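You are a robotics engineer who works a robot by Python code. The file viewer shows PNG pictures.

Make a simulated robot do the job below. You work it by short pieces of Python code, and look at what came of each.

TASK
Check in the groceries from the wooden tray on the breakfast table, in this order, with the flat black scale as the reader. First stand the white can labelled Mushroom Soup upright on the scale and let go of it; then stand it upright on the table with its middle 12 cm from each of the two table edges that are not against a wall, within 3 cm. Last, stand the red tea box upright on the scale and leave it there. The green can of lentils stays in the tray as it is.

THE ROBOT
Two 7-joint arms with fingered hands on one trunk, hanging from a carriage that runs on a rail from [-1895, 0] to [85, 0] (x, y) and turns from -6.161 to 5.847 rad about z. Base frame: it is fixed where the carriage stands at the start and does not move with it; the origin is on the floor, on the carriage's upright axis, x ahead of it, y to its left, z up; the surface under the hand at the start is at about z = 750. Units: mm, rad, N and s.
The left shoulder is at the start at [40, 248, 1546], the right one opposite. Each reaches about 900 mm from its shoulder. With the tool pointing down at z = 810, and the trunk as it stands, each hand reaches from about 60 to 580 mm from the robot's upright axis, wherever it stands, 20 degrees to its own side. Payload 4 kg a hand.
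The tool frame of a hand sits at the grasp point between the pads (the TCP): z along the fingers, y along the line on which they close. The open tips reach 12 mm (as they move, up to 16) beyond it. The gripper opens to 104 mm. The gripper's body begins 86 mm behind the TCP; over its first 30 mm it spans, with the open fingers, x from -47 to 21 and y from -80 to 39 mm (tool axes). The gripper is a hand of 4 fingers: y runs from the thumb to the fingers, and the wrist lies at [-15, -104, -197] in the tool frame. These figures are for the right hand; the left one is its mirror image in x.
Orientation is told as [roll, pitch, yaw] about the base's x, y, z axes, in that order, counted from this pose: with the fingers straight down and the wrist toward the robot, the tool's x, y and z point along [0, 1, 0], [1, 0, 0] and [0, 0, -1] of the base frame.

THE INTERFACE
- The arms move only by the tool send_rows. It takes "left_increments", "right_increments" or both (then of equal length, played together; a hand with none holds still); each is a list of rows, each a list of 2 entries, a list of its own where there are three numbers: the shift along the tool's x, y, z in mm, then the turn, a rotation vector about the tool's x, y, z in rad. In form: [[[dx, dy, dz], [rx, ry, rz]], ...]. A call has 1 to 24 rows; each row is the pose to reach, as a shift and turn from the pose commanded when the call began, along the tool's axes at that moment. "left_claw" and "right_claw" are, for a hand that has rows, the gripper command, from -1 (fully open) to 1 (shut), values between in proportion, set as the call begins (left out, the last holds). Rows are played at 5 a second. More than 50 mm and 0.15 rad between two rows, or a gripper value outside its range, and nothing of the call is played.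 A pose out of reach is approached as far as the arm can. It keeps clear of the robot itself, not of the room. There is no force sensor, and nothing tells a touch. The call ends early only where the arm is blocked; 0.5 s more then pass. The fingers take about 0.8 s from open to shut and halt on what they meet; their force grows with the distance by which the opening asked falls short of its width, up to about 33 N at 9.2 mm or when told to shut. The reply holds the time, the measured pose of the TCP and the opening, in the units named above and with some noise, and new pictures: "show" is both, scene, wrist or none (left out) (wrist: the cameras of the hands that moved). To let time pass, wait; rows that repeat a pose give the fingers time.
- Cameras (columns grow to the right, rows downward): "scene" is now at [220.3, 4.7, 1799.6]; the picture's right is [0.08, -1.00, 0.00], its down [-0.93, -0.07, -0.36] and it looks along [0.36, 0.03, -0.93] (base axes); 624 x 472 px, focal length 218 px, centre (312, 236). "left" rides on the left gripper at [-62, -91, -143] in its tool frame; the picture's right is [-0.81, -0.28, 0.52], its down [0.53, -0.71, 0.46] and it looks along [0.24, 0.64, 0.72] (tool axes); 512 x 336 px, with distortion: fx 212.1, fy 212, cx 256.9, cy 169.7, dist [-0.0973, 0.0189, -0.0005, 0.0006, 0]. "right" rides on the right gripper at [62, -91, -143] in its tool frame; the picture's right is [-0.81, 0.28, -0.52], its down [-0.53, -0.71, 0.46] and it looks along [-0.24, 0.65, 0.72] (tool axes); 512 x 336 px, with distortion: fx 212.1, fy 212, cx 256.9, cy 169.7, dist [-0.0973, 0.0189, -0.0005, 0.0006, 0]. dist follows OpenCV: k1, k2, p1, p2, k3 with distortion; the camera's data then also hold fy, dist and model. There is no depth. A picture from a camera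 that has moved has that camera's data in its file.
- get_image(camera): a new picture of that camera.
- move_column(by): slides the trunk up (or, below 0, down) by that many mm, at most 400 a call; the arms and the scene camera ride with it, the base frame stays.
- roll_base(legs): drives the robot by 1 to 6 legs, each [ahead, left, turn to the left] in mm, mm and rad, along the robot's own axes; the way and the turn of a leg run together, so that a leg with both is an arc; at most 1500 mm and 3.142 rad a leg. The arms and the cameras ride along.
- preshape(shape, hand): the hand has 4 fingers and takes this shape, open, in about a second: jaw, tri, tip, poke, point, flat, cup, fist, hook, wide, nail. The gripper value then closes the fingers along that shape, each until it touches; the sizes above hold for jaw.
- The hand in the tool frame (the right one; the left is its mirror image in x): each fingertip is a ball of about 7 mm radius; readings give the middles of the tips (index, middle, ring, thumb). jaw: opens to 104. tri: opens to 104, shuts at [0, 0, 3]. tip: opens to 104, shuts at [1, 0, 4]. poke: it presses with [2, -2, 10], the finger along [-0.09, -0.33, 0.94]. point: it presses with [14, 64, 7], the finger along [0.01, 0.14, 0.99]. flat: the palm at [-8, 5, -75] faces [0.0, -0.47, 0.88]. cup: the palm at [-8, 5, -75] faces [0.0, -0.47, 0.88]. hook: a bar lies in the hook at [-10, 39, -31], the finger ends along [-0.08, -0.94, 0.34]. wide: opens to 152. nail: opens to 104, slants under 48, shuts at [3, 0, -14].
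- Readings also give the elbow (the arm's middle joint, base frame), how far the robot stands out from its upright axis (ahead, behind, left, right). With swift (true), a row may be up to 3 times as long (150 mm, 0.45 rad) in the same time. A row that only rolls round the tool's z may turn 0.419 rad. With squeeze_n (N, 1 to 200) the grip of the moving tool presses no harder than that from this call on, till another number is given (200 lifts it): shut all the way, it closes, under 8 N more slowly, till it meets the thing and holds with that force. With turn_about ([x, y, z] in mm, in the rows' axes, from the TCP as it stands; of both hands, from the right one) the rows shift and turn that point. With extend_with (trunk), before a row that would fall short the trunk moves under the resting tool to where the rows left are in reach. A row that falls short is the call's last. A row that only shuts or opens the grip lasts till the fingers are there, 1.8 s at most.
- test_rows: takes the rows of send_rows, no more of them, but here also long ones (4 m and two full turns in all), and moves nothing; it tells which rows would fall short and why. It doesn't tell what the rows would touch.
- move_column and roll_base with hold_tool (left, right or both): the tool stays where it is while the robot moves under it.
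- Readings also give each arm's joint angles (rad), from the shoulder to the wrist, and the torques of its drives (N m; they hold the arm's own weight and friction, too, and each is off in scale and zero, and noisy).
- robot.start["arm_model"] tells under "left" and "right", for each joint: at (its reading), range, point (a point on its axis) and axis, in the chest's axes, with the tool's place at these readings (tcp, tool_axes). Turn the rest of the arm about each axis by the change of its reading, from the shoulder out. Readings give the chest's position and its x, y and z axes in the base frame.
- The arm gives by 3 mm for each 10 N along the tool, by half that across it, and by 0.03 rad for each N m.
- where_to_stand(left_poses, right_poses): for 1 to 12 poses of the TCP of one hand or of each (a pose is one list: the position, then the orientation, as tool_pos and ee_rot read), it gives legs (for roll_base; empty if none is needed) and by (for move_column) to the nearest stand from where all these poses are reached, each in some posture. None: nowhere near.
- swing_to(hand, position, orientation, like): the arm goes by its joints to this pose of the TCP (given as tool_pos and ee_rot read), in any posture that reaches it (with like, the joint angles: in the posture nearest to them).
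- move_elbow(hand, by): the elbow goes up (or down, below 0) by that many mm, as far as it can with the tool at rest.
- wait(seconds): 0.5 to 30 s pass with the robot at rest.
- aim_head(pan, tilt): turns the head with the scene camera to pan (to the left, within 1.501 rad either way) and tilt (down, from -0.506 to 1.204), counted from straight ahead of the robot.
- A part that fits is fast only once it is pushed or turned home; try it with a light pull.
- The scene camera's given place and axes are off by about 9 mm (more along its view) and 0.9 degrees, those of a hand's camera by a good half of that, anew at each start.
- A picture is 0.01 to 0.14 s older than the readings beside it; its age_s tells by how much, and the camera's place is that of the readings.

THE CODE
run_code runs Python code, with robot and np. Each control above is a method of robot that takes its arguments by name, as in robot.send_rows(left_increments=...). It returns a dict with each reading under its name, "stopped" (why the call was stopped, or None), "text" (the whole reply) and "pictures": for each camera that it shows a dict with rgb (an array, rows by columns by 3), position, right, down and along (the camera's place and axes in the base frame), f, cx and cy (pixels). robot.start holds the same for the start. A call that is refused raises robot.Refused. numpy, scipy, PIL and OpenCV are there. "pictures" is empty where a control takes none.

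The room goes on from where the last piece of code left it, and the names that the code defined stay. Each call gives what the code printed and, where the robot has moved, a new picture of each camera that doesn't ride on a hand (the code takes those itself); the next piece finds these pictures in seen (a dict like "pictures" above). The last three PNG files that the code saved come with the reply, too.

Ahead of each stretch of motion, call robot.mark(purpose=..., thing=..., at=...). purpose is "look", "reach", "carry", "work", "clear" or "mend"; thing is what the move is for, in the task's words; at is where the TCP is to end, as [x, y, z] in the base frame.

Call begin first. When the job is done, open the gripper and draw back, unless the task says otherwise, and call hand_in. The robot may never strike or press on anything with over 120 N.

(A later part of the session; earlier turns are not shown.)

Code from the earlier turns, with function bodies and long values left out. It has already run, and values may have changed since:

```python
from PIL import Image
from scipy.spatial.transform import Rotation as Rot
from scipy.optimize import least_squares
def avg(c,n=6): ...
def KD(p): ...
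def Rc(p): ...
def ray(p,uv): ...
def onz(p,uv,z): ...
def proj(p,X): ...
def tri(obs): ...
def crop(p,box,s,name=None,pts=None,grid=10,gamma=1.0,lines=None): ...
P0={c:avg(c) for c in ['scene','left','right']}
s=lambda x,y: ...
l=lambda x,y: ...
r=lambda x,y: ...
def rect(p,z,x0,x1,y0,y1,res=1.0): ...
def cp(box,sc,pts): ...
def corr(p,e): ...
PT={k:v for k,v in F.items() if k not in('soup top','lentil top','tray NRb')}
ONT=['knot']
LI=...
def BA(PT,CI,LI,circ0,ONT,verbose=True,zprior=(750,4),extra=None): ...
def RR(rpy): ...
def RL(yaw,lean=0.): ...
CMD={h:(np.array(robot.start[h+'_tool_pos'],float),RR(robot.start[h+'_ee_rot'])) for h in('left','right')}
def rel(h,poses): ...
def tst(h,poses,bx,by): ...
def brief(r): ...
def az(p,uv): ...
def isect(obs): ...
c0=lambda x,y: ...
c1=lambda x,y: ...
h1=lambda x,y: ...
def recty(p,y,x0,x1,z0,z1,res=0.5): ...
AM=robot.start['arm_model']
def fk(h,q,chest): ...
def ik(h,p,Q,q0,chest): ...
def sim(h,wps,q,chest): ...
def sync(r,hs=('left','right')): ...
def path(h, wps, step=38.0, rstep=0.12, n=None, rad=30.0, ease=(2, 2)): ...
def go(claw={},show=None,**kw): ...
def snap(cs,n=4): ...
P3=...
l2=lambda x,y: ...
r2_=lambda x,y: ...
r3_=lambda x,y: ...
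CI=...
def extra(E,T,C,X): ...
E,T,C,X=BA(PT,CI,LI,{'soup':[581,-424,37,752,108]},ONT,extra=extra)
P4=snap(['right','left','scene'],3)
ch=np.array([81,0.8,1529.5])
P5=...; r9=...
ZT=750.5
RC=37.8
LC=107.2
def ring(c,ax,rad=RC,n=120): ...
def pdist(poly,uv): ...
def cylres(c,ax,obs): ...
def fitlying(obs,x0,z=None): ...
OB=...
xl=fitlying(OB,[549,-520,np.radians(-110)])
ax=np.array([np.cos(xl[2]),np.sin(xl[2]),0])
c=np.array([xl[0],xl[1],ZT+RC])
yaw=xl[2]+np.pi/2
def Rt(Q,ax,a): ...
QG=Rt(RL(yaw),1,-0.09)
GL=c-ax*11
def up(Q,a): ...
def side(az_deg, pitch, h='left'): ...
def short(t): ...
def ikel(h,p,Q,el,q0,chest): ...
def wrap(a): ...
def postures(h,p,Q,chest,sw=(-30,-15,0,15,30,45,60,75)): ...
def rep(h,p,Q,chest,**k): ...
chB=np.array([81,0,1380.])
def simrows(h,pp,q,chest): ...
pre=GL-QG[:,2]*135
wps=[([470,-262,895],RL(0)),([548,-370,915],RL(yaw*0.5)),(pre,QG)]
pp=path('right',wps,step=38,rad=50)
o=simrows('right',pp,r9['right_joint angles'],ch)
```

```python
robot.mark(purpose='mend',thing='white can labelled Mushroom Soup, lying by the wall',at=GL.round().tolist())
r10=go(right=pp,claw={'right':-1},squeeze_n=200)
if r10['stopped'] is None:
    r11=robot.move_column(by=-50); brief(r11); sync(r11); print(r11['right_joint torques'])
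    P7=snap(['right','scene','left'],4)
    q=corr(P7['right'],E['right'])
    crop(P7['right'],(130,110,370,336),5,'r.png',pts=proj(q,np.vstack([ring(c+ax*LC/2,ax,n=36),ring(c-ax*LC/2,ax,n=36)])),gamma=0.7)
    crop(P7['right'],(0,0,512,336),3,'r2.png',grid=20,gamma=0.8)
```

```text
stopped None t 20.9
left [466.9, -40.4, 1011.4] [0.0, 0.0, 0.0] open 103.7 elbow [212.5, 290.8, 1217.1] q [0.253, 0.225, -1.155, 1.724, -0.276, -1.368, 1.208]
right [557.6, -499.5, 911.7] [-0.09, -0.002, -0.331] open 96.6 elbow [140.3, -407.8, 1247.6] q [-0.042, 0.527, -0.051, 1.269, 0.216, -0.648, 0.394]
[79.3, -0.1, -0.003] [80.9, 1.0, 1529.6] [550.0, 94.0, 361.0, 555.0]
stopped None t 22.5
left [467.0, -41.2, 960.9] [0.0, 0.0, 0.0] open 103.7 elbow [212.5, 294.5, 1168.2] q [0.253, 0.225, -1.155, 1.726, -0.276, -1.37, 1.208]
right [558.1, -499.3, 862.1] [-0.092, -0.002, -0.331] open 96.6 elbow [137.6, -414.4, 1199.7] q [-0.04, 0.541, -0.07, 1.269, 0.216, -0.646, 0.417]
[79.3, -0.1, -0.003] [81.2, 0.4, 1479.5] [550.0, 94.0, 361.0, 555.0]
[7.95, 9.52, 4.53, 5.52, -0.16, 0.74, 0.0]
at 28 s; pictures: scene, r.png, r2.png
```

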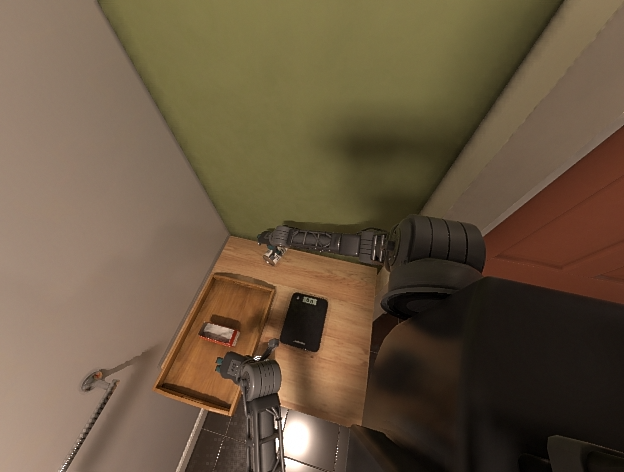

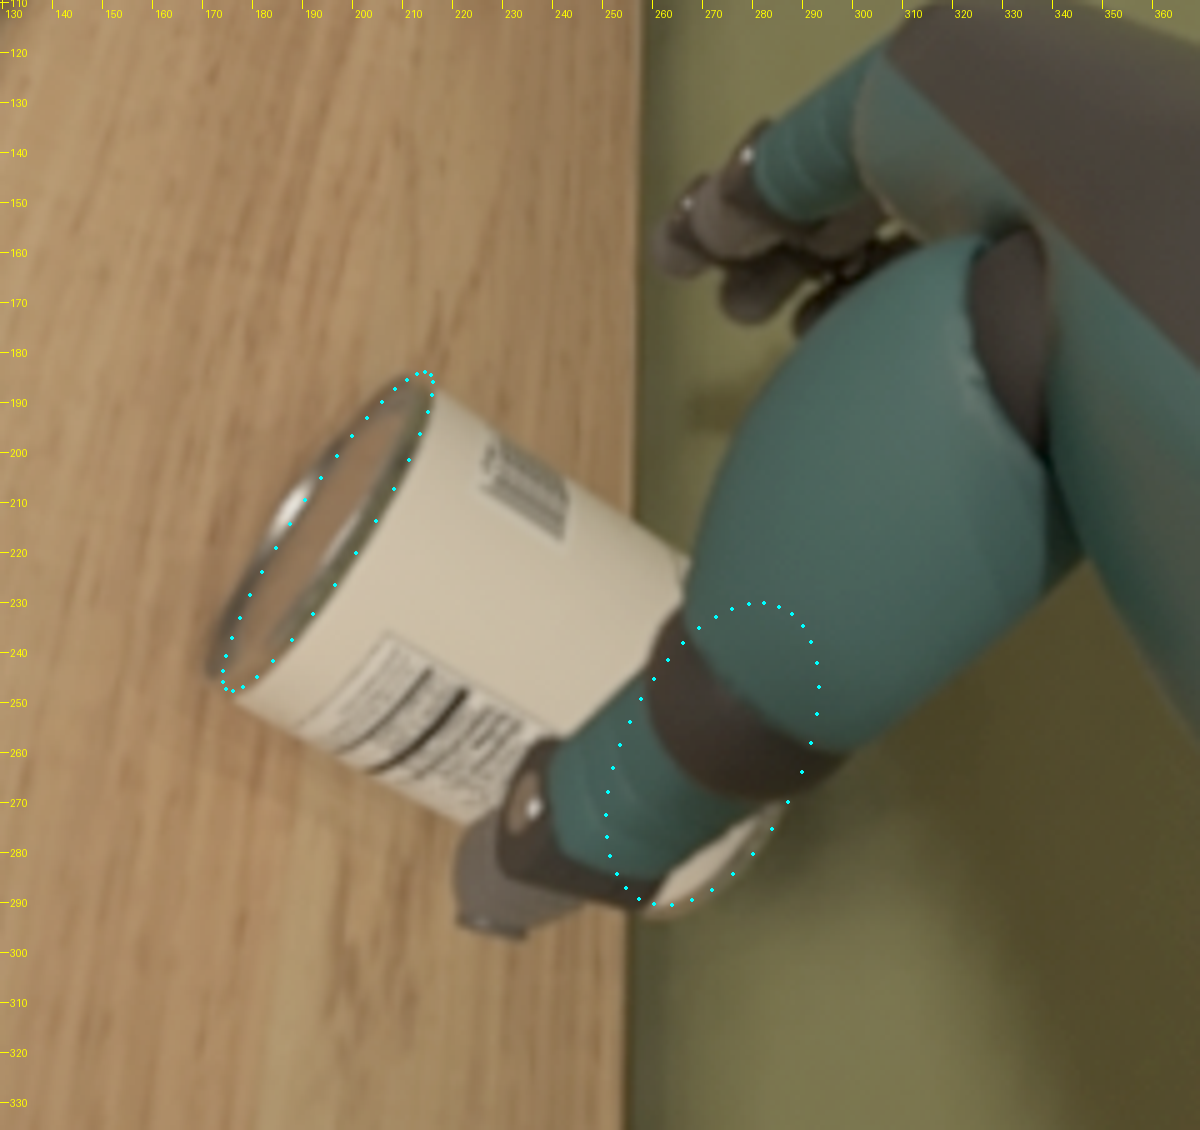

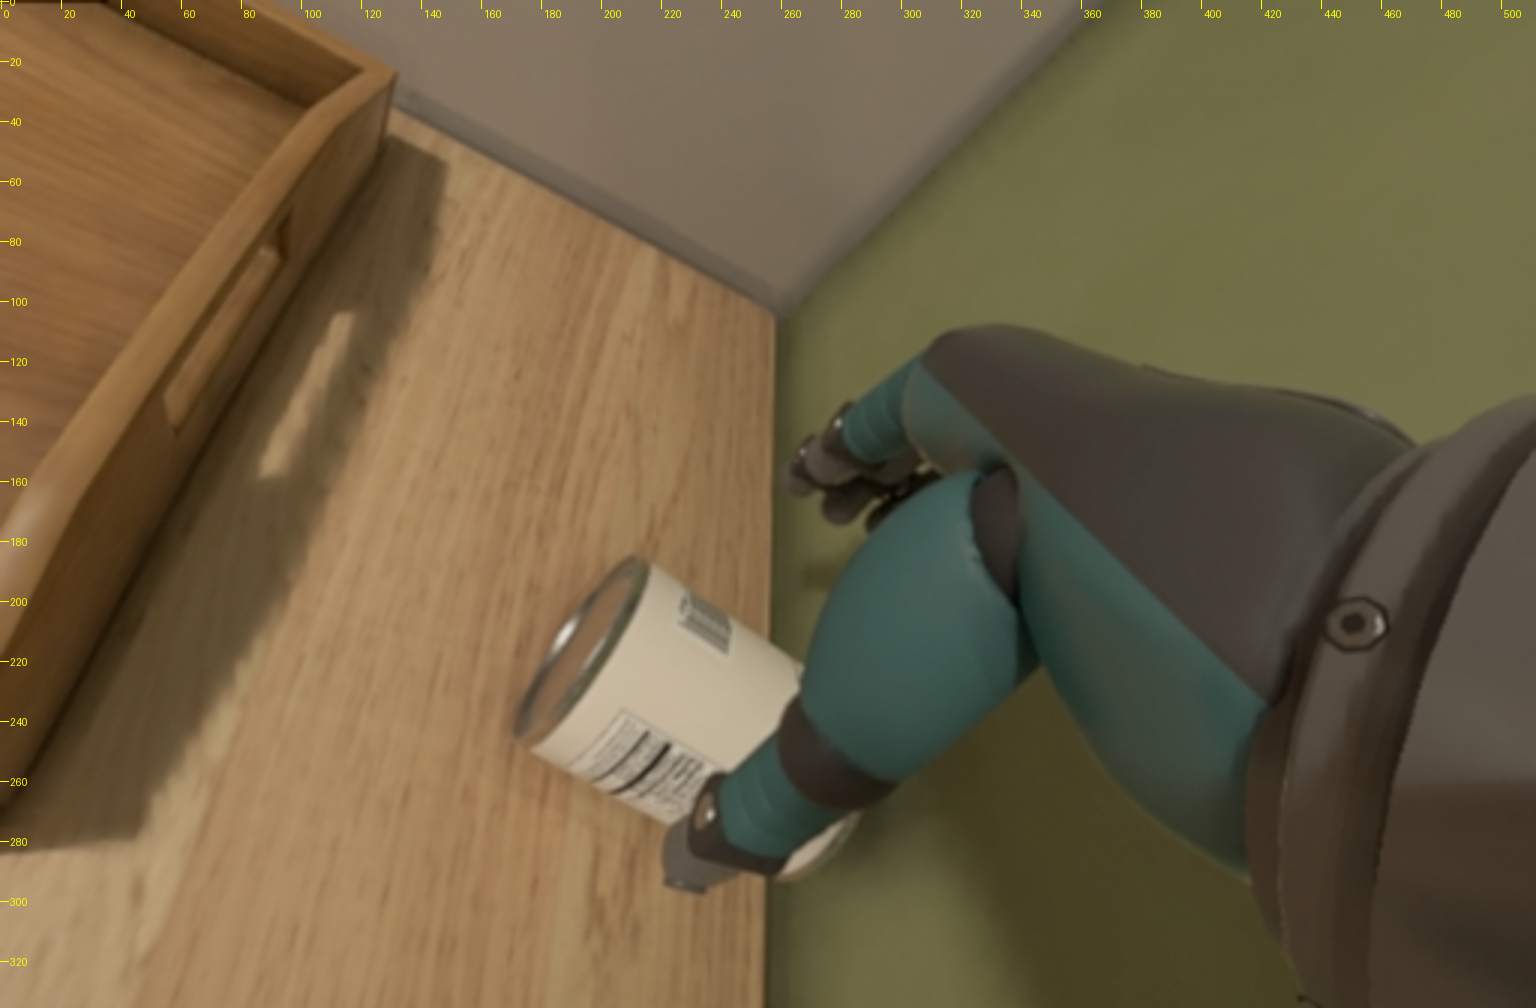

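```python
print(r10['right_fingertips'],r11['right_fingertips'])
g=robot.get_image(camera='right'); print(g.keys()); print(g['text'])
P8=snap(['right','scene'],3); g=robot.get_image(camera='right'); print(g['text'])
a=np.hstack([np.array(crop(p['right'],(200,120,350,310),4,gamma=0.7)) for p in (P3,P4,P8)]); Image.fromarray(a).save('a.png')
print(np.abs(P8['right']['rgb'].astype(float)-P7['right']['rgb']).mean())
```

```text
[[6.5, 57.6, 2.3], [-11.3, 59.6, 4.4], [-26.7, 59.2, 0.4], [0.2, -60.2, 1.1]] [[6.5, 57.6, 2.3], [-11.3, 59.6, 4.4], [-26.7, 59.2, 0.4], [0.2, -60.2, 1.1]]
dict_keys(['stopped', 'text', 'taken', 'pictures'])
taken
taken
3.725246853298611
at 33 s; pictures: a.png
```

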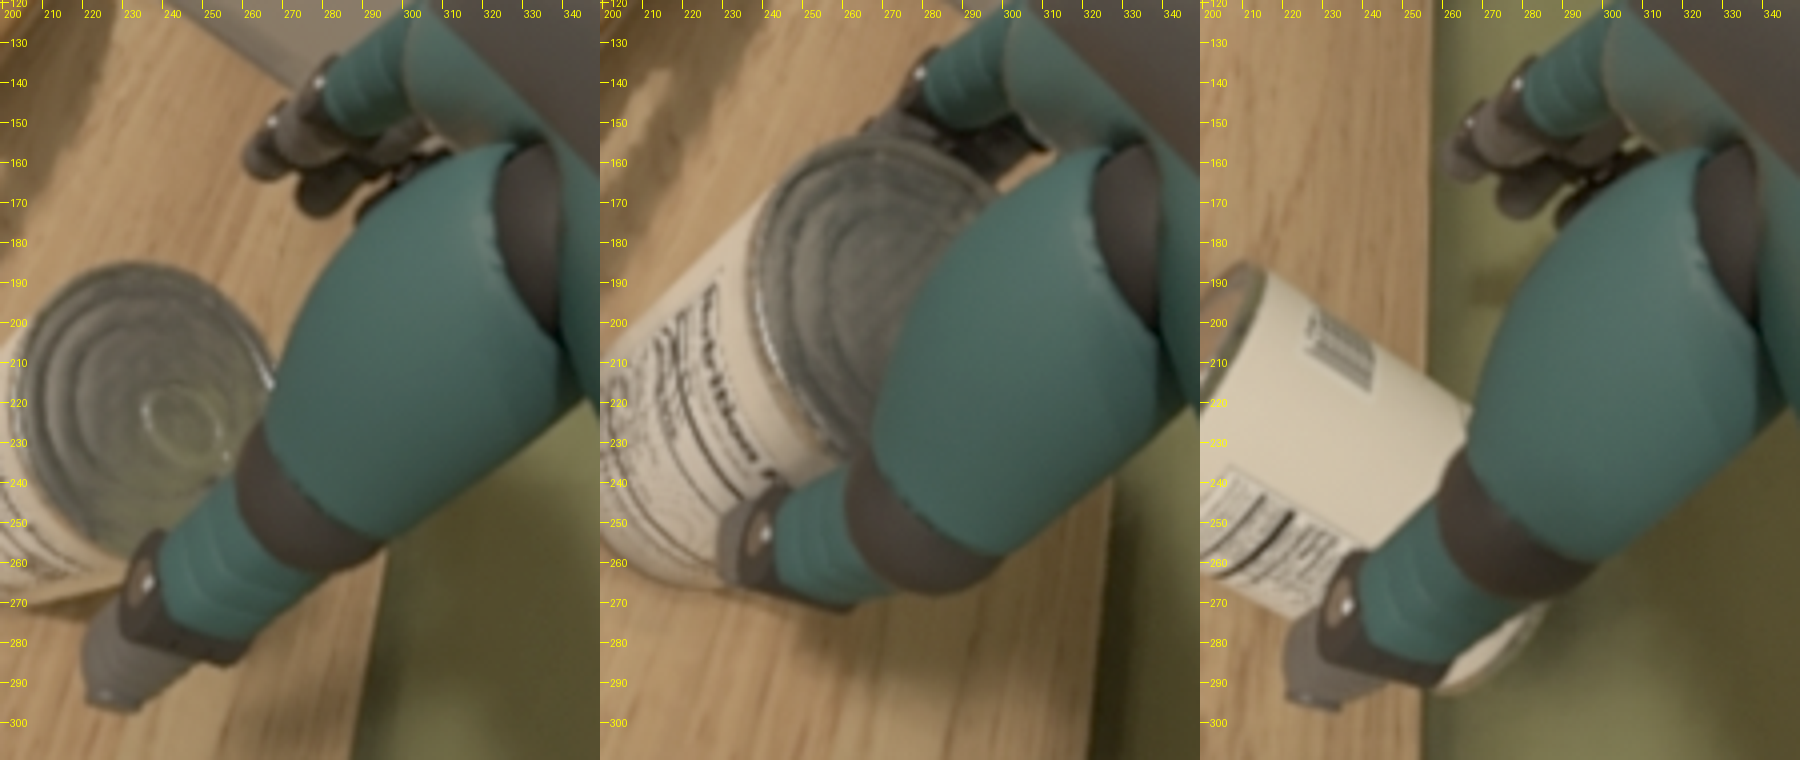

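```python
b7=(130,110)
OB2=[('bot',P7['right'],cp(b7,5,[(207,662),(222,605),(262,530),(320,447),(375,392),(412,372),(437,395),(420,455),(385,525),(340,590),(285,660),(240,698)])),
('top',P7['right'],cp(b7,5,[(645,918),(690,915),(745,872),(785,815)])),('side',P7['right'],cp(b7,5,[(480,420),(600,497),(680,550),(280,722),(380,777),(460,820)]))]
xl=fitlying(OB2,xl); xl=fitlying(OB+OB2,xl)
ax=np.array([np.cos(xl[2]),np.sin(xl[2]),0]); c=np.array([xl[0],xl[1],ZT+RC])
q=corr(P7['right'],E['right']); print('table edge',onz(q,(777/3,320/3),ZT),onz(q,(766/3,1000/3),ZT))
print('wall corner',isect([h1(462,477),h1(197,0)][:2]+[(P0['scene'],(429,209))])[0])
for by in (-80,-130):
  for cen in ([330,-225],[280,-75]):
    for psi in (0,-40,-75):
      for az_ in (-100,-80):
        QL=Rt(RL(np.radians(psi)),1,0.2); zl=790 if cen[1]<-150 else 776
        W=[(cen+[880],QL),(cen+[zl],QL),(cen+[830],QL),([320,-215,860],side(az_,0.2)),([320,-215,835],side(az_,0.2)),([155,-61,840],side(az_,0.2)),([155,-61,820],side(az_,0.2))]
        print(by,cen,psi,az_,short(tst('left',W,0,by))[:120])
```

```text
centre [ 548.9 -521.8] lid direction deg -108.9 rms px 2.01
centre [ 549.  -521.8] lid direction deg -108.9 rms px 1.55
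table edge [ 829.4 -580.2  750.5] [ 450.1 -579.1  750.5]
wall corner [ 648.5 -412.2]
-80 [330, -225] 0 -100 : row 1, 2, 3, 4, 5, 6 (row 1: the arm would meet the robot's body; short by 35.0 mm and 0.035 rad; another posture of t
-80 [330, -225] 0 -80 : row 1, 2, 3, 4, 5, 6, 7 (row 1: the arm would meet the robot's body; short by 35.0 mm and 0.035 rad; another posture o
-80 [330, -225] -40 -100 : row 2 (row 2: the arm would meet the robot's body; short by 11.0 mm and 0.0 rad; another posture of the arm reaches th
-80 [330, -225] -40 -80 : row 2, 4, 5, 6, 7 (row 2: the arm would meet the robot's body; short by 11.0 mm and 0.0 rad; another posture of the ar
-80 [330, -225] -75 -100 OK
-80 [330, -225] -75 -80 OK
-80 [280, -75] 0 -100 OK
-80 [280, -75] 0 -80 : row 4, 5, 6, 7 (row 4: joint 7 at its end (1 is at the shoulder); short by 22.0 mm and 0.227 rad; another posture of t
-80 [280, -75] -40 -100 OK
-80 [280, -75] -40 -80 OK
-80 [280, -75] -75 -100 OK
-80 [280, -75] -75 -80 OK
-130 [330, -225] 0 -100 : row 1, 2, 3, 4 (row 1: the arm would meet the robot's body; short by 24.0 mm and 0.017 rad; another posture of the arm
-130 [330, -225] 0 -80 : row 1, 2, 3, 4, 5, 6, 7 (row 1: the arm would meet the robot's body; short by 24.0 mm and 0.017 rad; another posture o
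-130 [330, -225] -40 -100 OK
-130 [330, -225] -40 -80 : row 4, 5, 6, 7 (row 4: joint 7 at its end (1 is at the shoulder); short by 3.0 mm and 0.157 rad; another posture of th
-130 [330, -225] -75 -100 OK
-130 [330, -225] -75 -80 OK
-130 [280, -75] 0 -100 OK
-130 [280, -75] 0 -80 : row 4, 5, 6, 7 (row 4: joint 7 at its end (1 is at the shoulder); short by 13.0 mm and 0.14 rad; another posture of th
-130 [280, -75] -40 -100 OK
-130 [280, -75] -40 -80 : row 4 (row 4: the arm would meet the robot's body; short by 3.0 mm and 0.035 rad; another posture of the arm reaches t
-130 [280, -75] -75 -100 OK
-130 [280, -75] -75 -80 OK
at 42 s; pictures: scene
```

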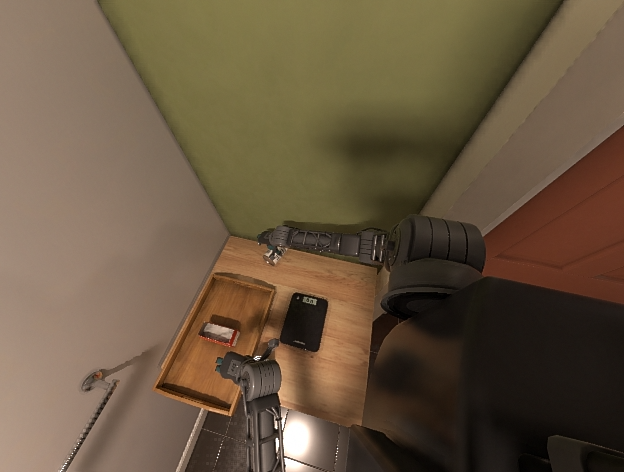

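```python
yaw=xl[2]+np.pi/2; QG=Rt(RL(yaw),1,-0.08); GL=c-ax*11; GL[2]=776
for cen,zl in (([330,-225],790),([280,-75],776),([270,-70],776)):
    for psi in (0,-20,-40,-60,-75):
        Q=Rt(RL(np.radians(psi)),1,-0.08)
        W=[(GL,QG),(GL+[0,20,70],QG),([440,-380,850],QG),([cen[0],cen[1]-20,830],Q),(cen+[zl],Q),(cen+[880],Q)]
        print(cen,psi,short(tst('right',W,0,0))[:140])
robot.mark(purpose='mend',thing='white can labelled Mushroom Soup, lying by the wall',at=GL.round().tolist())
r12=go(right=path('right',[(GL-QG[:,2]*60,QG),(GL,QG)],step=24,ease=(1,2),rad=12),show='wrist')
P9={'right':r12['pictures']['right']}; P9['right']['cam']='right'
q=corr(P9['right'],E['right'])
crop(P9['right'],(130,80,400,336),4,'r.png',pts=proj(q,np.vstack([ring(c+ax*LC/2,ax,n=36),ring(c-ax*LC/2,ax,n=36)])),gamma=0.7)
print(r12['right_fingertips'],r12['right_joint torques'])
```

```text
[330, -225] 0 OK
[330, -225] -20 OK
[330, -225] -40 OK
[330, -225] -60 OK
[330, -225] -75 OK
[280, -75] 0 OK
[280, -75] -20 OK
[280, -75] -40 OK
[280, -75] -60 OK
[280, -75] -75 OK
[270, -70] 0 OK
[270, -70] -20 OK
[270, -70] -40 OK
[270, -70] -60 OK
[270, -70] -75 OK
stopped None t 49.8
left [466.8, -41.2, 960.5] [0.0, 0.0, 0.0] open 103.7 elbow [212.5, 294.5, 1168.2] q [0.253, 0.225, -1.155, 1.724, -0.278, -1.368, 1.208]
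right [552.5, -512.3, 776.1] [-0.084, 0.005, -0.331] open 96.6 elbow [192.8, -390.7, 1196.5] q [0.145, 0.466, -0.161, 0.796, 0.265, -0.346, 0.318]
[79.3, -0.1, -0.003] [81.2, 0.4, 1479.4] [544.0, 94.0, 361.0, 568.0]
[[6.5, 57.6, 2.3], [-11.3, 59.6, 4.4], [-26.7, 59.2, 0.4], [0.2, -60.2, 1.1]] [8.66, 9.23, 3.61, 5.0, -0.12, 0.72, 0.07]
at 50 s; pictures: scene, r.png
```

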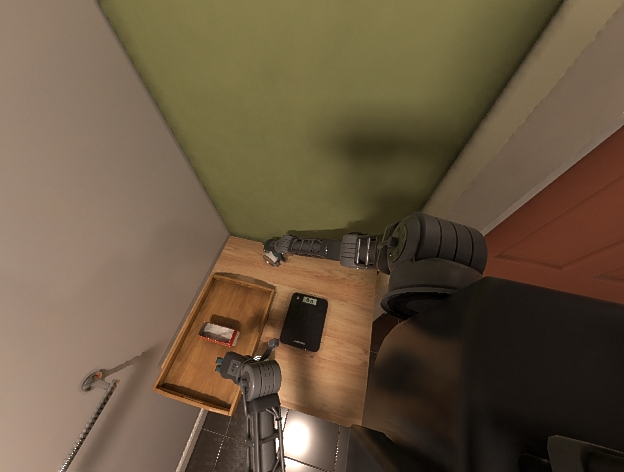

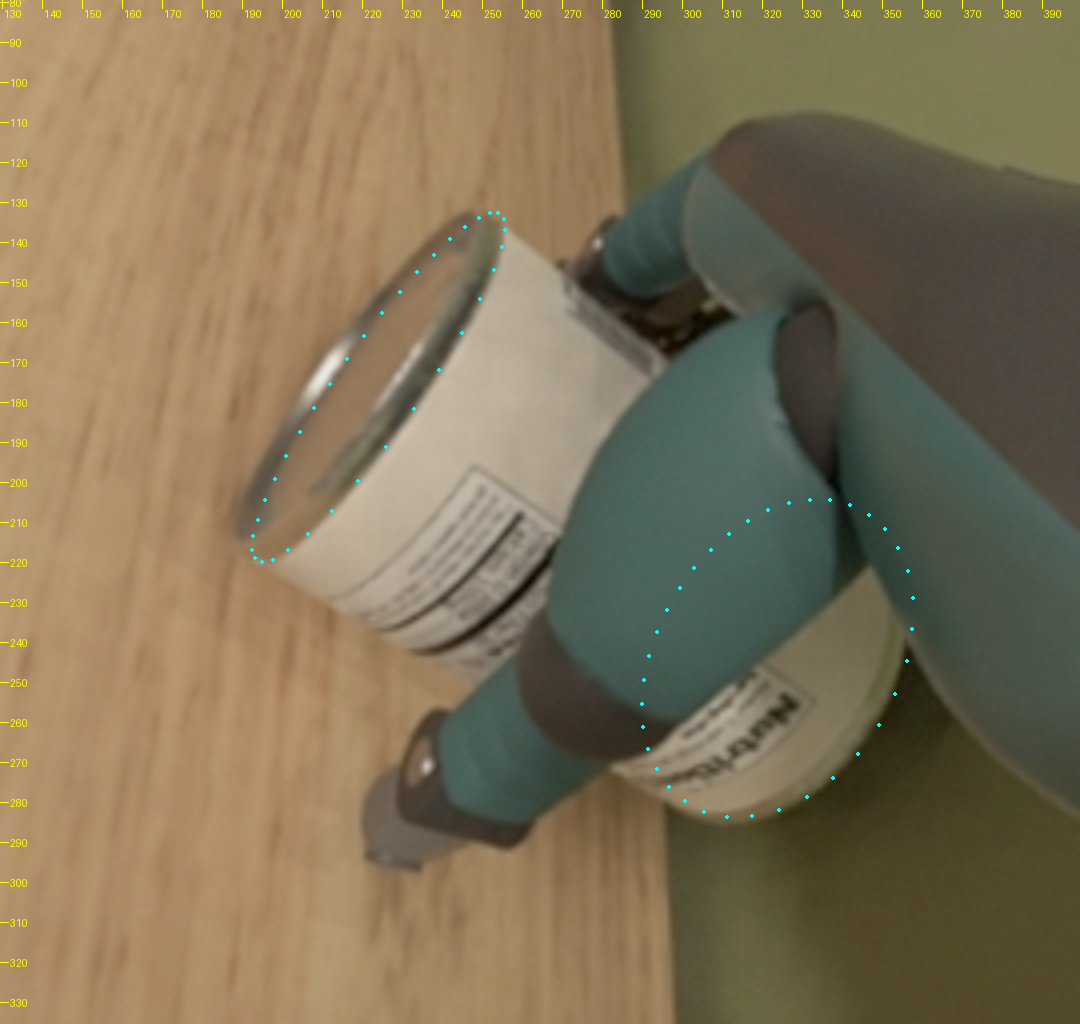

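```python
r13=go(right=[CMD['right']],claw={'right':1},show='wrist'); print(r13['right_fingertips'],r13['right_joint torques'])
r14=go(right=path('right',[(GL+[0,10,20],QG)],n=3,ease=(1,1)),show='wrist'); print(r14['right_fingertips'],r14['right_joint torques'])
A=[r13['pictures']['right'],r14['pictures']['right'],robot.get_image(camera='right')['pictures']['right']]
Image.fromarray(np.hstack([np.array(crop(p,(160,100,380,320),3,gamma=0.7,grid=20)) for p in A])).save('a.png')
```

```text
stopped None t 53.4
left [466.9, -41.2, 960.5] [0.0, 0.0, 0.0] open 103.7 elbow [212.5, 294.5, 1168.2] q [0.253, 0.225, -1.155, 1.724, -0.276, -1.368, 1.208]
right [552.9, -512.4, 776.5] [-0.084, 0.005, -0.331] open 85.2 elbow [192.8, -390.7, 1196.5] q [0.145, 0.466, -0.161, 0.798, 0.264, -0.347, 0.319]
[79.3, -0.1, -0.003] [81.2, 0.4, 1479.4] [540.0, 94.0, 361.0, 566.0]
[[6.1, 56.4, 3.7], [-10.9, 43.6, 4.1], [-26.7, 41.8, 0.3], [0.1, -50.4, 3.2]] [8.49, 9.5, 3.28, 4.82, -0.05, 0.69, 0.05]
stopped None t 55.1
left [466.6, -40.9, 960.5] [0.0, 0.0, 0.0] open 103.7 elbow [212.5, 294.5, 1168.2] q [0.253, 0.225, -1.155, 1.726, -0.276, -1.368, 1.208]
right [551.5, -502.4, 795.0] [-0.08, -0.002, -0.33] open 77.8 elbow [170.0, -391.7, 1192.0] q [0.066, 0.473, -0.117, 0.962, 0.218, -0.433, 0.363]
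[79.3, -0.1, -0.003] [81.1, 0.6, 1479.4] [536.0, 94.0, 361.0, 556.0]
[[5.6, 43.0, 6.9], [-11.3, 37.9, 4.1], [-27.8, 40.9, -0.1], [1.1, -41.5, 4.0]] [10.32, 11.24, 4.25, 6.23, -0.06, 1.15, 0.0]
at 55 s; pictures: scene, a.png
```

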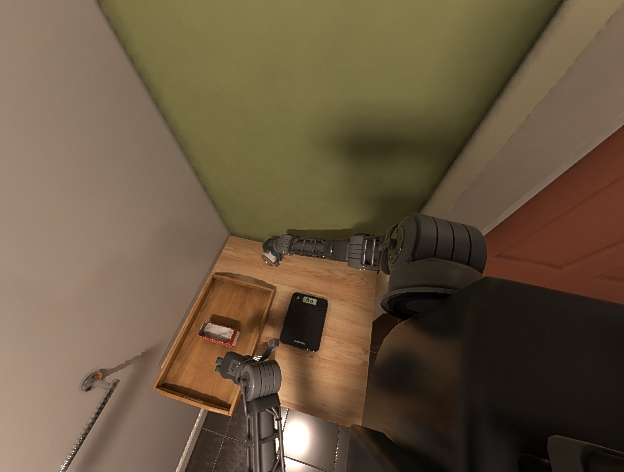

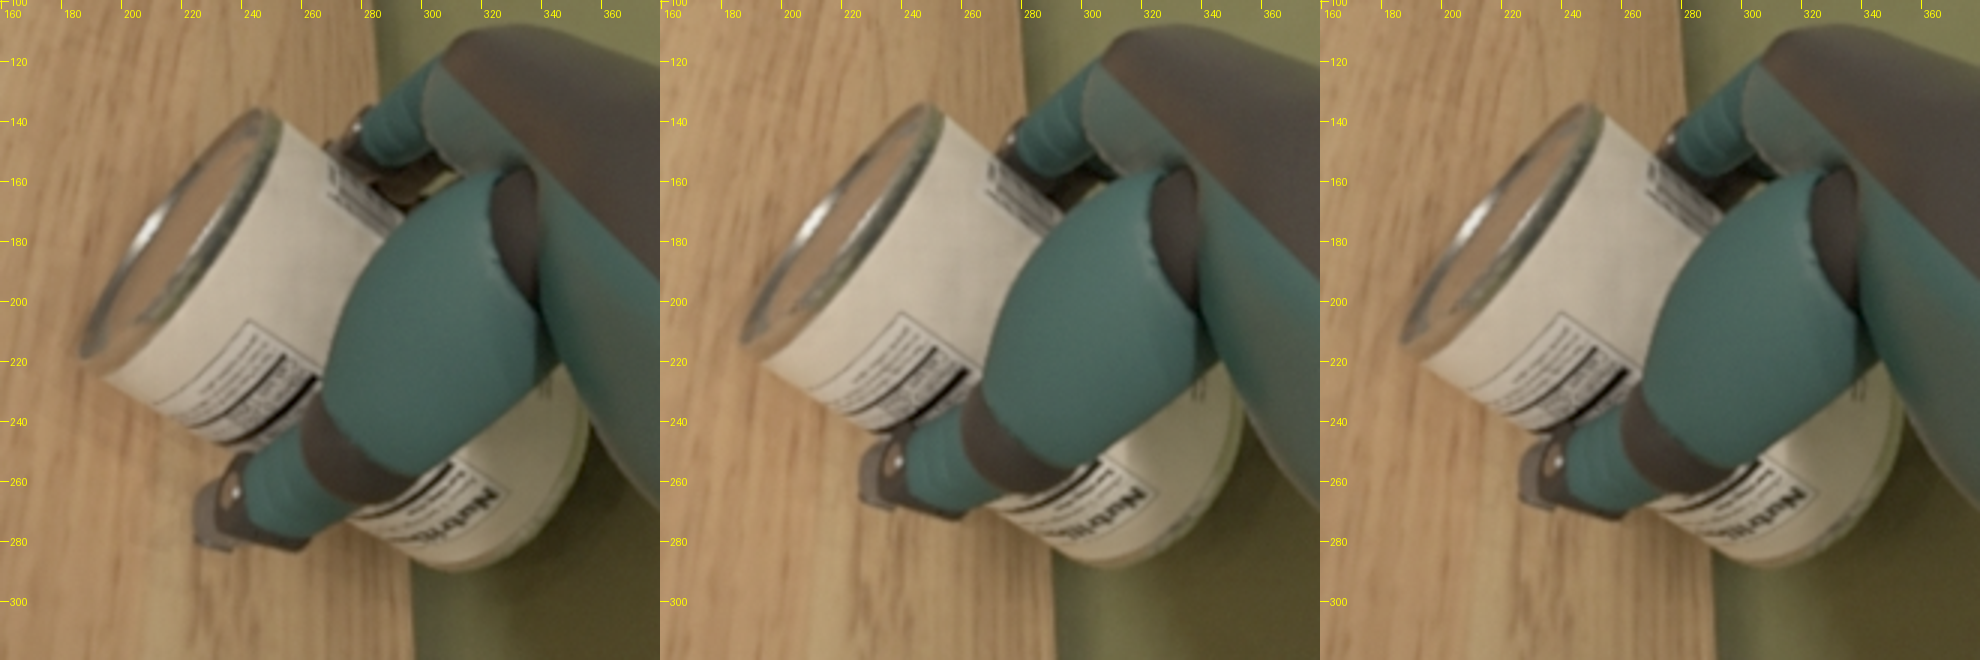

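```python
ch=np.array([81.,0.5,1479.4])
for psi in (-50,-60,-70):
    QL=Rt(RL(np.radians(psi)),1,0.2); cen=[325,-228]
    for az_ in (-100,-90):
        W=[(cen+[880],QL),(cen+[790],QL),(cen+[830],QL),([325,-225,860],side(az_,0.2)),([325,-225,835],side(az_,0.2)),([155,-61,840],side(az_,0.2)),([155,-61,820],side(az_,0.2))]
        print(psi,az_,short(tst('left',W,0,-100))[:120])
psi=np.radians(-60); QD=Rt(RL(psi),1,-0.08)
wps=[([548,-470,850],QG),([515,-350,865],Rt(RL(-0.5),1,-0.08)),([400,-265,845],Rt(RL(-0.85),1,-0.08)),([338,-225,825],QD),([335,-222,805],QD)]
pp=path('right',wps,step=28,rad=30)
for p,el,d,q,e in simrows('right',pp,r14['right_joint angles'],ch): print(p,el,round(d),q.round(2).tolist(),round(e,4))
print(robot.test_rows(right_increments=rel('right',pp))['text'])
```

```text
-50 -100 OK
-50 -90 OK
-60 -100 OK
-60 -90 OK
-70 -100 OK
-70 -90 OK
[ 551.9 -496.9  803.7] [ 163.7 -392.6 1190.6] 159 [0.04, 0.47, -0.1, 1.02, 0.2, -0.47, 0.38] 0.0
[ 550.6 -487.9  819.1] [ 150.1 -393.7 1189.4] 146 [-0.01, 0.47, -0.08, 1.13, 0.18, -0.53, 0.41] 0.0
[ 547.9 -472.7  839.3] [ 133.5 -393.  1187.9] 132 [-0.06, 0.47, -0.06, 1.26, 0.14, -0.61, 0.44] 0.0
[ 543.  -452.2  851.1] [ 120.5 -382.4 1182.6] 125 [-0.11, 0.43, -0.03, 1.36, 0.07, -0.69, 0.49] 0.0
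[ 536.2 -427.2  855.3] [ 109.7 -364.5 1175.3] 128 [-0.14, 0.37, -0.02, 1.43, -0.03, -0.74, 0.56] 0.0
[ 529.2 -401.5  858.6] [ 100.3 -345.2 1169.1] 135 [-0.17, 0.31, -0.01, 1.5, -0.13, -0.8, 0.61] 0.0
[ 522.  -375.9  861.7] [  92.  -325.4 1164.2] 146 [-0.19, 0.24, -0.02, 1.55, -0.22, -0.84, 0.67] 0.0
[ 510.9 -353.   863. ] [  81.4 -306.7 1161.3] 158 [-0.22, 0.18, -0.02, 1.59, -0.31, -0.88, 0.72] 0.0
[ 493.7 -334.4  861.3] [  67.9 -285.2 1160. ] 173 [-0.26, 0.12, -0.02, 1.63, -0.41, -0.91, 0.8] 0.0
[ 472.4 -318.5  857.6] [  52.  -265.2 1161.4] 189 [-0.31, 0.06, -0.02, 1.66, -0.5, -0.93, 0.87] 0.0
[ 451.  -302.7  853.9] [  37.2 -245.5 1164.5] 206 [-0.35, -0.0, -0.03, 1.69, -0.6, -0.95, 0.95] 0.0
[ 429.7 -286.9  850.2] [  23.4 -226.3 1169.2] 224 [-0.4, -0.06, -0.04, 1.7, -0.69, -0.96, 1.03] 0.0
[ 408.3 -271.4  846. ] [  10.8 -208.2 1175.2] 242 [-0.44, -0.12, -0.05, 1.71, -0.78, -0.97, 1.12] 0.0
[ 386.7 -256.5  840.5] [  -0.  -191.3 1182.1] 259 [-0.48, -0.17, -0.06, 1.71, -0.86, -0.98, 1.21] 0.0
[ 364.9 -242.4  833.7] [  -9.1 -176.1 1189.3] 274 [-0.52, -0.22, -0.07, 1.7, -0.94, -0.99, 1.31] 0.0
[ 346.  -229.9  823.7] [ -13.5 -163.4 1194.8] 287 [-0.54, -0.26, -0.07, 1.66, -1.01, -1.0, 1.41] 0.0
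[ 336.3 -223.3  813.7] [ -14.6 -160.5 1196.2] 289 [-0.54, -0.27, -0.07, 1.63, -1.04, -0.99, 1.47] 0.0
[ 335. -222.  805.] [ -11.3 -161.5 1194.3] 288 [-0.53, -0.26, -0.07, 1.59, -1.05, -0.98, 1.49] 0.0
every row is in reach
right fingertips at the last pose, as now bent (base frame): [[361.0, -258.0, 797.0], [344.0, -262.0, 802.0], [331.0, -272.0, 807.0], [314.0, -188.0, 801.0]]
at 55 s; pictures: scene
```

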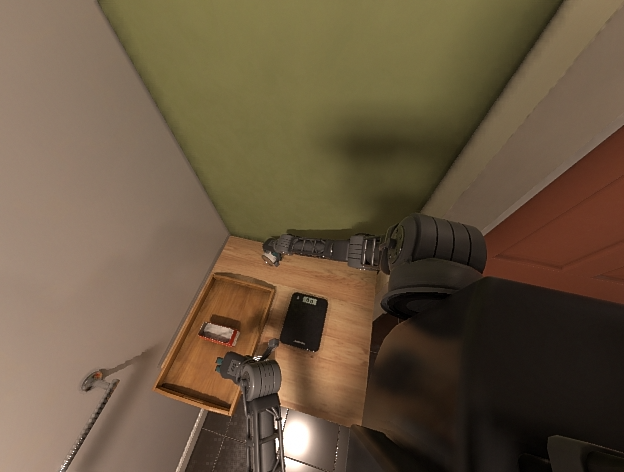

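```python
psi=np.radians(-52); QD=Rt(RL(psi),1,-0.08)
wps=[([548,-470,850],QG),([515,-350,862],Rt(RL(-0.48),1,-0.08)),([400,-268,842],Rt(RL(-0.76),1,-0.08)),([338,-229,822],QD),([335,-226,803],QD)]
pp=path('right',wps,step=28,rad=30)
robot.mark(purpose='mend',thing='white can labelled Mushroom Soup, laid on the scale for the left hand',at=[335,-226,791])
r15=go(right=pp); print(r15['right_fingertips'],r15['right_joint torques'])
P10=snap(['right','scene','left'],3)
crop(P10['right'],(0,0,512,336),3,'r.png',grid=20,gamma=0.8); crop(P10['scene'],(250,270,380,400),8,'s.png',gamma=0.8)
```

```text
stopped None t 59.2
left [466.8, -41.1, 960.5] [0.0, 0.0, 0.0] open 103.7 elbow [212.5, 294.5, 1168.2] q [0.253, 0.225, -1.155, 1.724, -0.276, -1.368, 1.208]
right [334.1, -228.3, 803.7] [-0.076, 0.001, -0.904] open 77.7 elbow [6.6, -300.0, 1176.8] q [-0.452, 0.194, -0.464, 1.618, -0.75, -1.199, 1.684]
[79.3, -0.1, -0.003] [81.2, 0.5, 1479.4] [463.0, 156.0, 361.0, 368.0]
[[5.3, 41.8, 6.9], [-11.3, 37.9, 4.1], [-27.8, 40.9, -0.1], [-0.2, -42.0, 4.4]] [1.06, -0.45, 0.57, 7.55, -0.83, -0.23, -0.02]
at 59 s; pictures: scene, r.png, s.png
```

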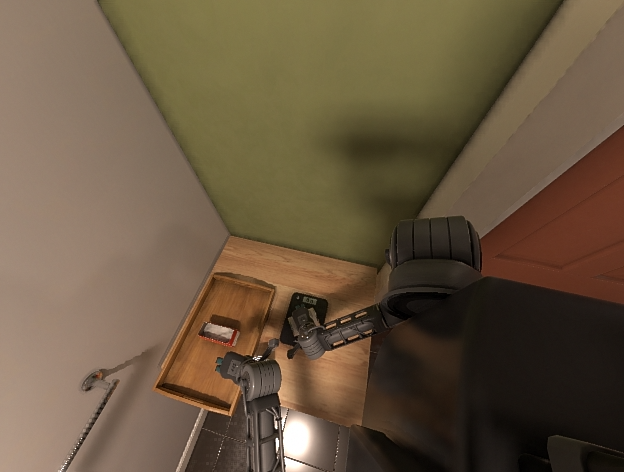

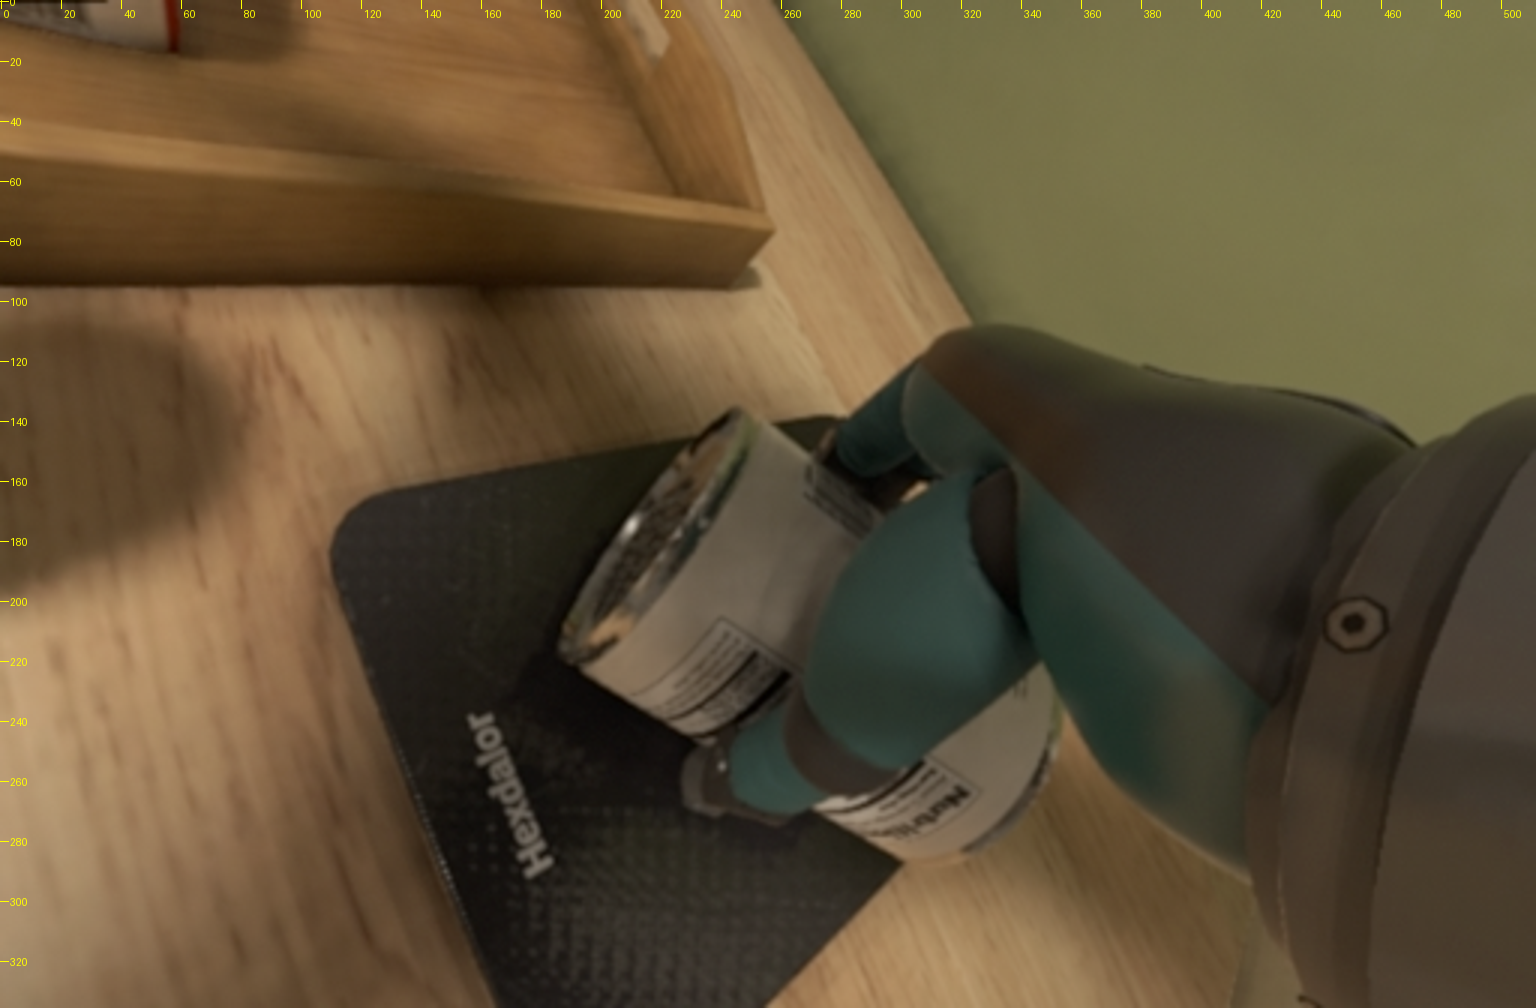

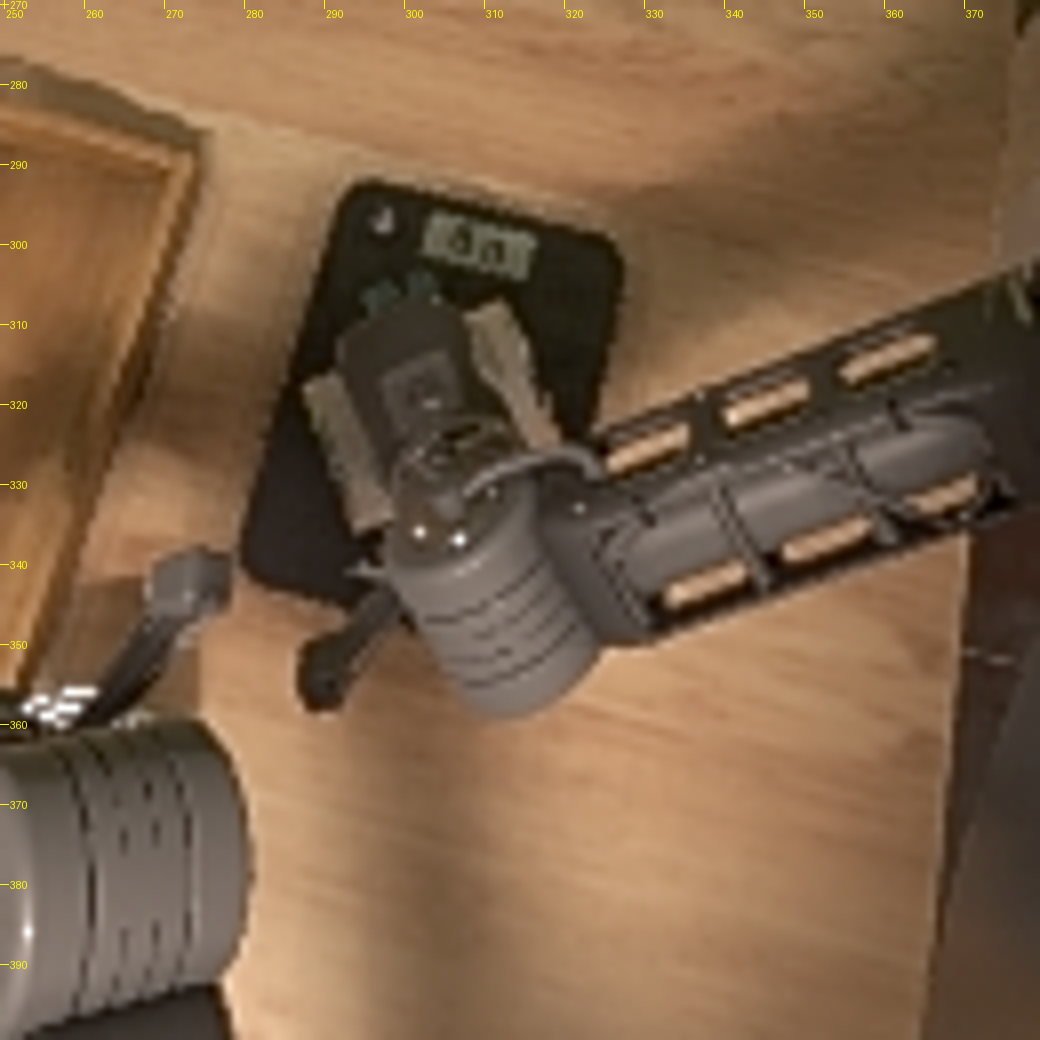

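```python
r10_=lambda x,y:(P10['right'],(x/3-.5,y/3-.5)); r5_=lambda x,y:(P5['right'],(x/3-.5,y/3-.5)); l5=lambda x,y:(P5['left'],(x/3-.5,y/3-.5))
PT['H']=PT['H']+[r10_(533,863),r5_(430,680)]; PT['r']=PT['r']+[r10_(481,722),r5_(488,596),l5(1388,918)]
PT['knot']=PT['knot']+[r5_(234,757)]; PT['T']=PT['T']+[r5_(880,719)]; PT['disp1']=PT['disp1']+[r5_(848,759)]; PT['disp2']=PT['disp2']+[r5_(889,781)]
PT['tray NR']=[l(828,392),r(850,672),r10_(774,231)]
for k,o in {'box FL':[r5_(729,43),l5(856,384)],'box FR':[r5_(790,92),l5(916,344)],'box NR':[r5_(731,154),l5(1017,472)],'box NL':[r5_(654,96),l5(937,520)],'box bNL':[r5_(593,209),l5(971,580)],'box bNR':[r5_(678,268),l5(1049,531)]}.items(): PT[k]=PT[k]+o
E,T,C,X=BA(PT,CI,LI,{'soup':[581,-424,37,752,108]},ONT,extra=extra)
OB3=[('bot',P10['right'],cp((0,0),3,[(560,650),(585,590),(630,520),(690,445),(735,407),(755,425),(735,470),(695,545),(640,615),(585,665)])),
('top',P10['right'],cp((0,0),3,[(935,864),(985,848),(1035,795),(1062,735)])),('side',P10['right'],cp((0,0),3,[(790,443),(620,697),(680,735),(850,828),(890,852)]))]
def fit3(obs,c0,ax0):
    ax0=np.array(ax0,float); a=np.cross(ax0,[0.3,0.1,1.] if abs(ax0[2])<.9 else [1.,0,0]); a/=np.linalg.norm(a); b=np.cross(ax0,a)
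    o=least_squares(lambda x:cylres(x[:3],ax0+a*x[3]+b*x[4],obs),np.r_[c0,0,0],loss='soft_l1',x_scale=[1,1,1,.02,.02]); x=o.x; v=ax0+a*x[3]+b*x[4]; v/=np.linalg.norm(v)
    print('centre',x[:3],'axis',v.round(3).tolist(),'rms',round(np.sqrt(np.mean(o.fun**2)),2)); return x[:3],v
cc,aa=fit3(OB3,[325,-233,816],[np.cos(psi-np.pi/2),np.sin(psi-np.pi/2),0])
OB4=[('bot',P9['right'],cp((130,80),4,[(236,530),(262,465),(320,370),(390,285),(450,220),(478,211),(506,235),(480,300),(430,385),(370,470),(300,545),(270,565)])),('top',P9['right'],cp((130,80),4,[(730,825),(790,808),(850,745),(900,650)])),('side',P9['right'],cp((130,80),4,[(540,252),(320,600),(420,660),(650,790)]))]
fit3(OB4,c,ax)
```

```text
rms 0.91804719171904
scene [ -1.3   2.  -18.8] [-0.49, -0.12, -1.26]
left [ 1.7  1.9 11.8] [-0.27, -0.07, -0.14]
right [1.  0.4 3.3] [-0.27, -0.19, -0.18]
table z,near,far,left,right [ 749.1   32.5  833.6   55.5 -584.3] yaw 0.0056 sd [2.1 3.1 3.  2.5 3.2]
soup [ 582.4 -424.3   38.   749.2  107.4] [1.  1.  0.4 2.1 1. ]
box FL [707.8 -83.2 836.9] [2.5 1.2 2.7]
box FR [ 708.2 -131.8  836.5] [1.5 1.1 2.1]
box NR [ 581.  -133.3  837.7] [1.8 1.  2.3]
box NL [582.4 -84.6 836.7] [1.6 1.  2.3]
box bNR [ 579.3 -137.6  759.4] [1.7 1.  2.7]
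box bNL [578.6 -79.7 757.7] [2.4 1.1 3.6]
tray NR [ 495.3 -339.6  789.3] [2.5 3.  2.9]
tray FR [ 798.9 -336.4  791.4] [3.1 1.3 3.1]
H [ 306.7 -158.3  764.3] [0.8 0.8 2.4]
r [ 343.8 -158.9  764.5] [0.8 0.9 2.3]
T [ 380.  -334.3  769.9] [1.3 1.1 2.6]
knot [ 263.2 -120.8  749.1] [1.  1.1 2.2]
disp1 [ 355.6 -323.7  767.3] [1.2 1.  2.6]
disp2 [ 355.8 -347.9  767.3] [1.2 1.1 2.6]
tray inner [ 499.8 -330.4  799.6] [1.1 1.  2.1]
centre [ 325.5 -230.9  813.5] axis [-0.781, -0.624, -0.025] rms 0.45
centre [ 548.3 -520.8  788. ] axis [-0.306, -0.951, -0.04] rms 0.73
at 59 s; pictures: none, as the robot has not moved
```

```python
r16=go(right=path('right',[([335,-226,792],QD)],n=2,ease=(0,1)),show='both'); print(r16['right_joint torques'])
robot.mark(purpose='clear',thing='white can labelled Mushroom Soup',at=[335,-226,792])
r17=go(right=[CMD['right']]*2,claw={'right':-1},show='both'); print(r17['right_fingertips'],r17['right_joint torques'])
A=[r16['pictures']['right'],r17['pictures']['right']]+[robot.get_image(camera='right')['pictures']['right'] for i in range(6)]
Image.fromarray(np.hstack([np.array(crop(p,(160,100,380,320),2,gamma=0.6,grid=20)) for p in (A[0],A[1],A[4],A[7])])).save('a.png')
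Image.fromarray(np.hstack([np.array(crop(p,(285,285,330,315),14,gamma=0.6,grid=0)) for p in (r16['pictures']['scene'],r17['pictures']['scene'],avg('scene',3))])).save('b.png')
```

```text
stopped None t 60.2
left [466.8, -41.4, 960.8] [0.0, 0.0, 0.0] open 103.7 elbow [212.5, 294.5, 1168.2] q [0.253, 0.225, -1.155, 1.723, -0.278, -1.367, 1.21]
right [334.5, -228.4, 796.3] [-0.08, -0.001, -0.906] open 77.4 elbow [14.0, -302.1, 1177.0] q [-0.424, 0.211, -0.492, 1.581, -0.735, -1.199, 1.719]
[79.3, -0.1, -0.003] [80.4, -0.8, 1479.9] [463.0, 148.0, 360.0, 375.0]
[-0.06, -0.13, 0.42, 4.52, -0.14, 0.32, -0.04]
stopped None t 61.6
left [467.0, -41.2, 961.2] [0.0, 0.0, 0.0] open 103.7 elbow [212.5, 294.5, 1168.2] q [0.253, 0.225, -1.155, 1.724, -0.278, -1.368, 1.208]
right [333.4, -227.9, 791.4] [-0.08, 0.0, -0.904] open 95.3 elbow [15.4, -300.8, 1177.9] q [-0.421, 0.209, -0.492, 1.566, -0.738, -1.192, 1.724]
[79.3, -0.1, -0.003] [80.5, -0.6, 1479.7] [463.0, 147.0, 361.0, 374.0]
[[5.9, 59.7, 3.8], [-11.4, 59.1, 4.1], [-27.9, 58.9, -0.1], [1.3, -58.7, 1.3]] [0.6, 0.36, 0.33, 5.99, -0.55, -0.12, 0.01]
at 67 s; pictures: scene, a.png, b.png
```

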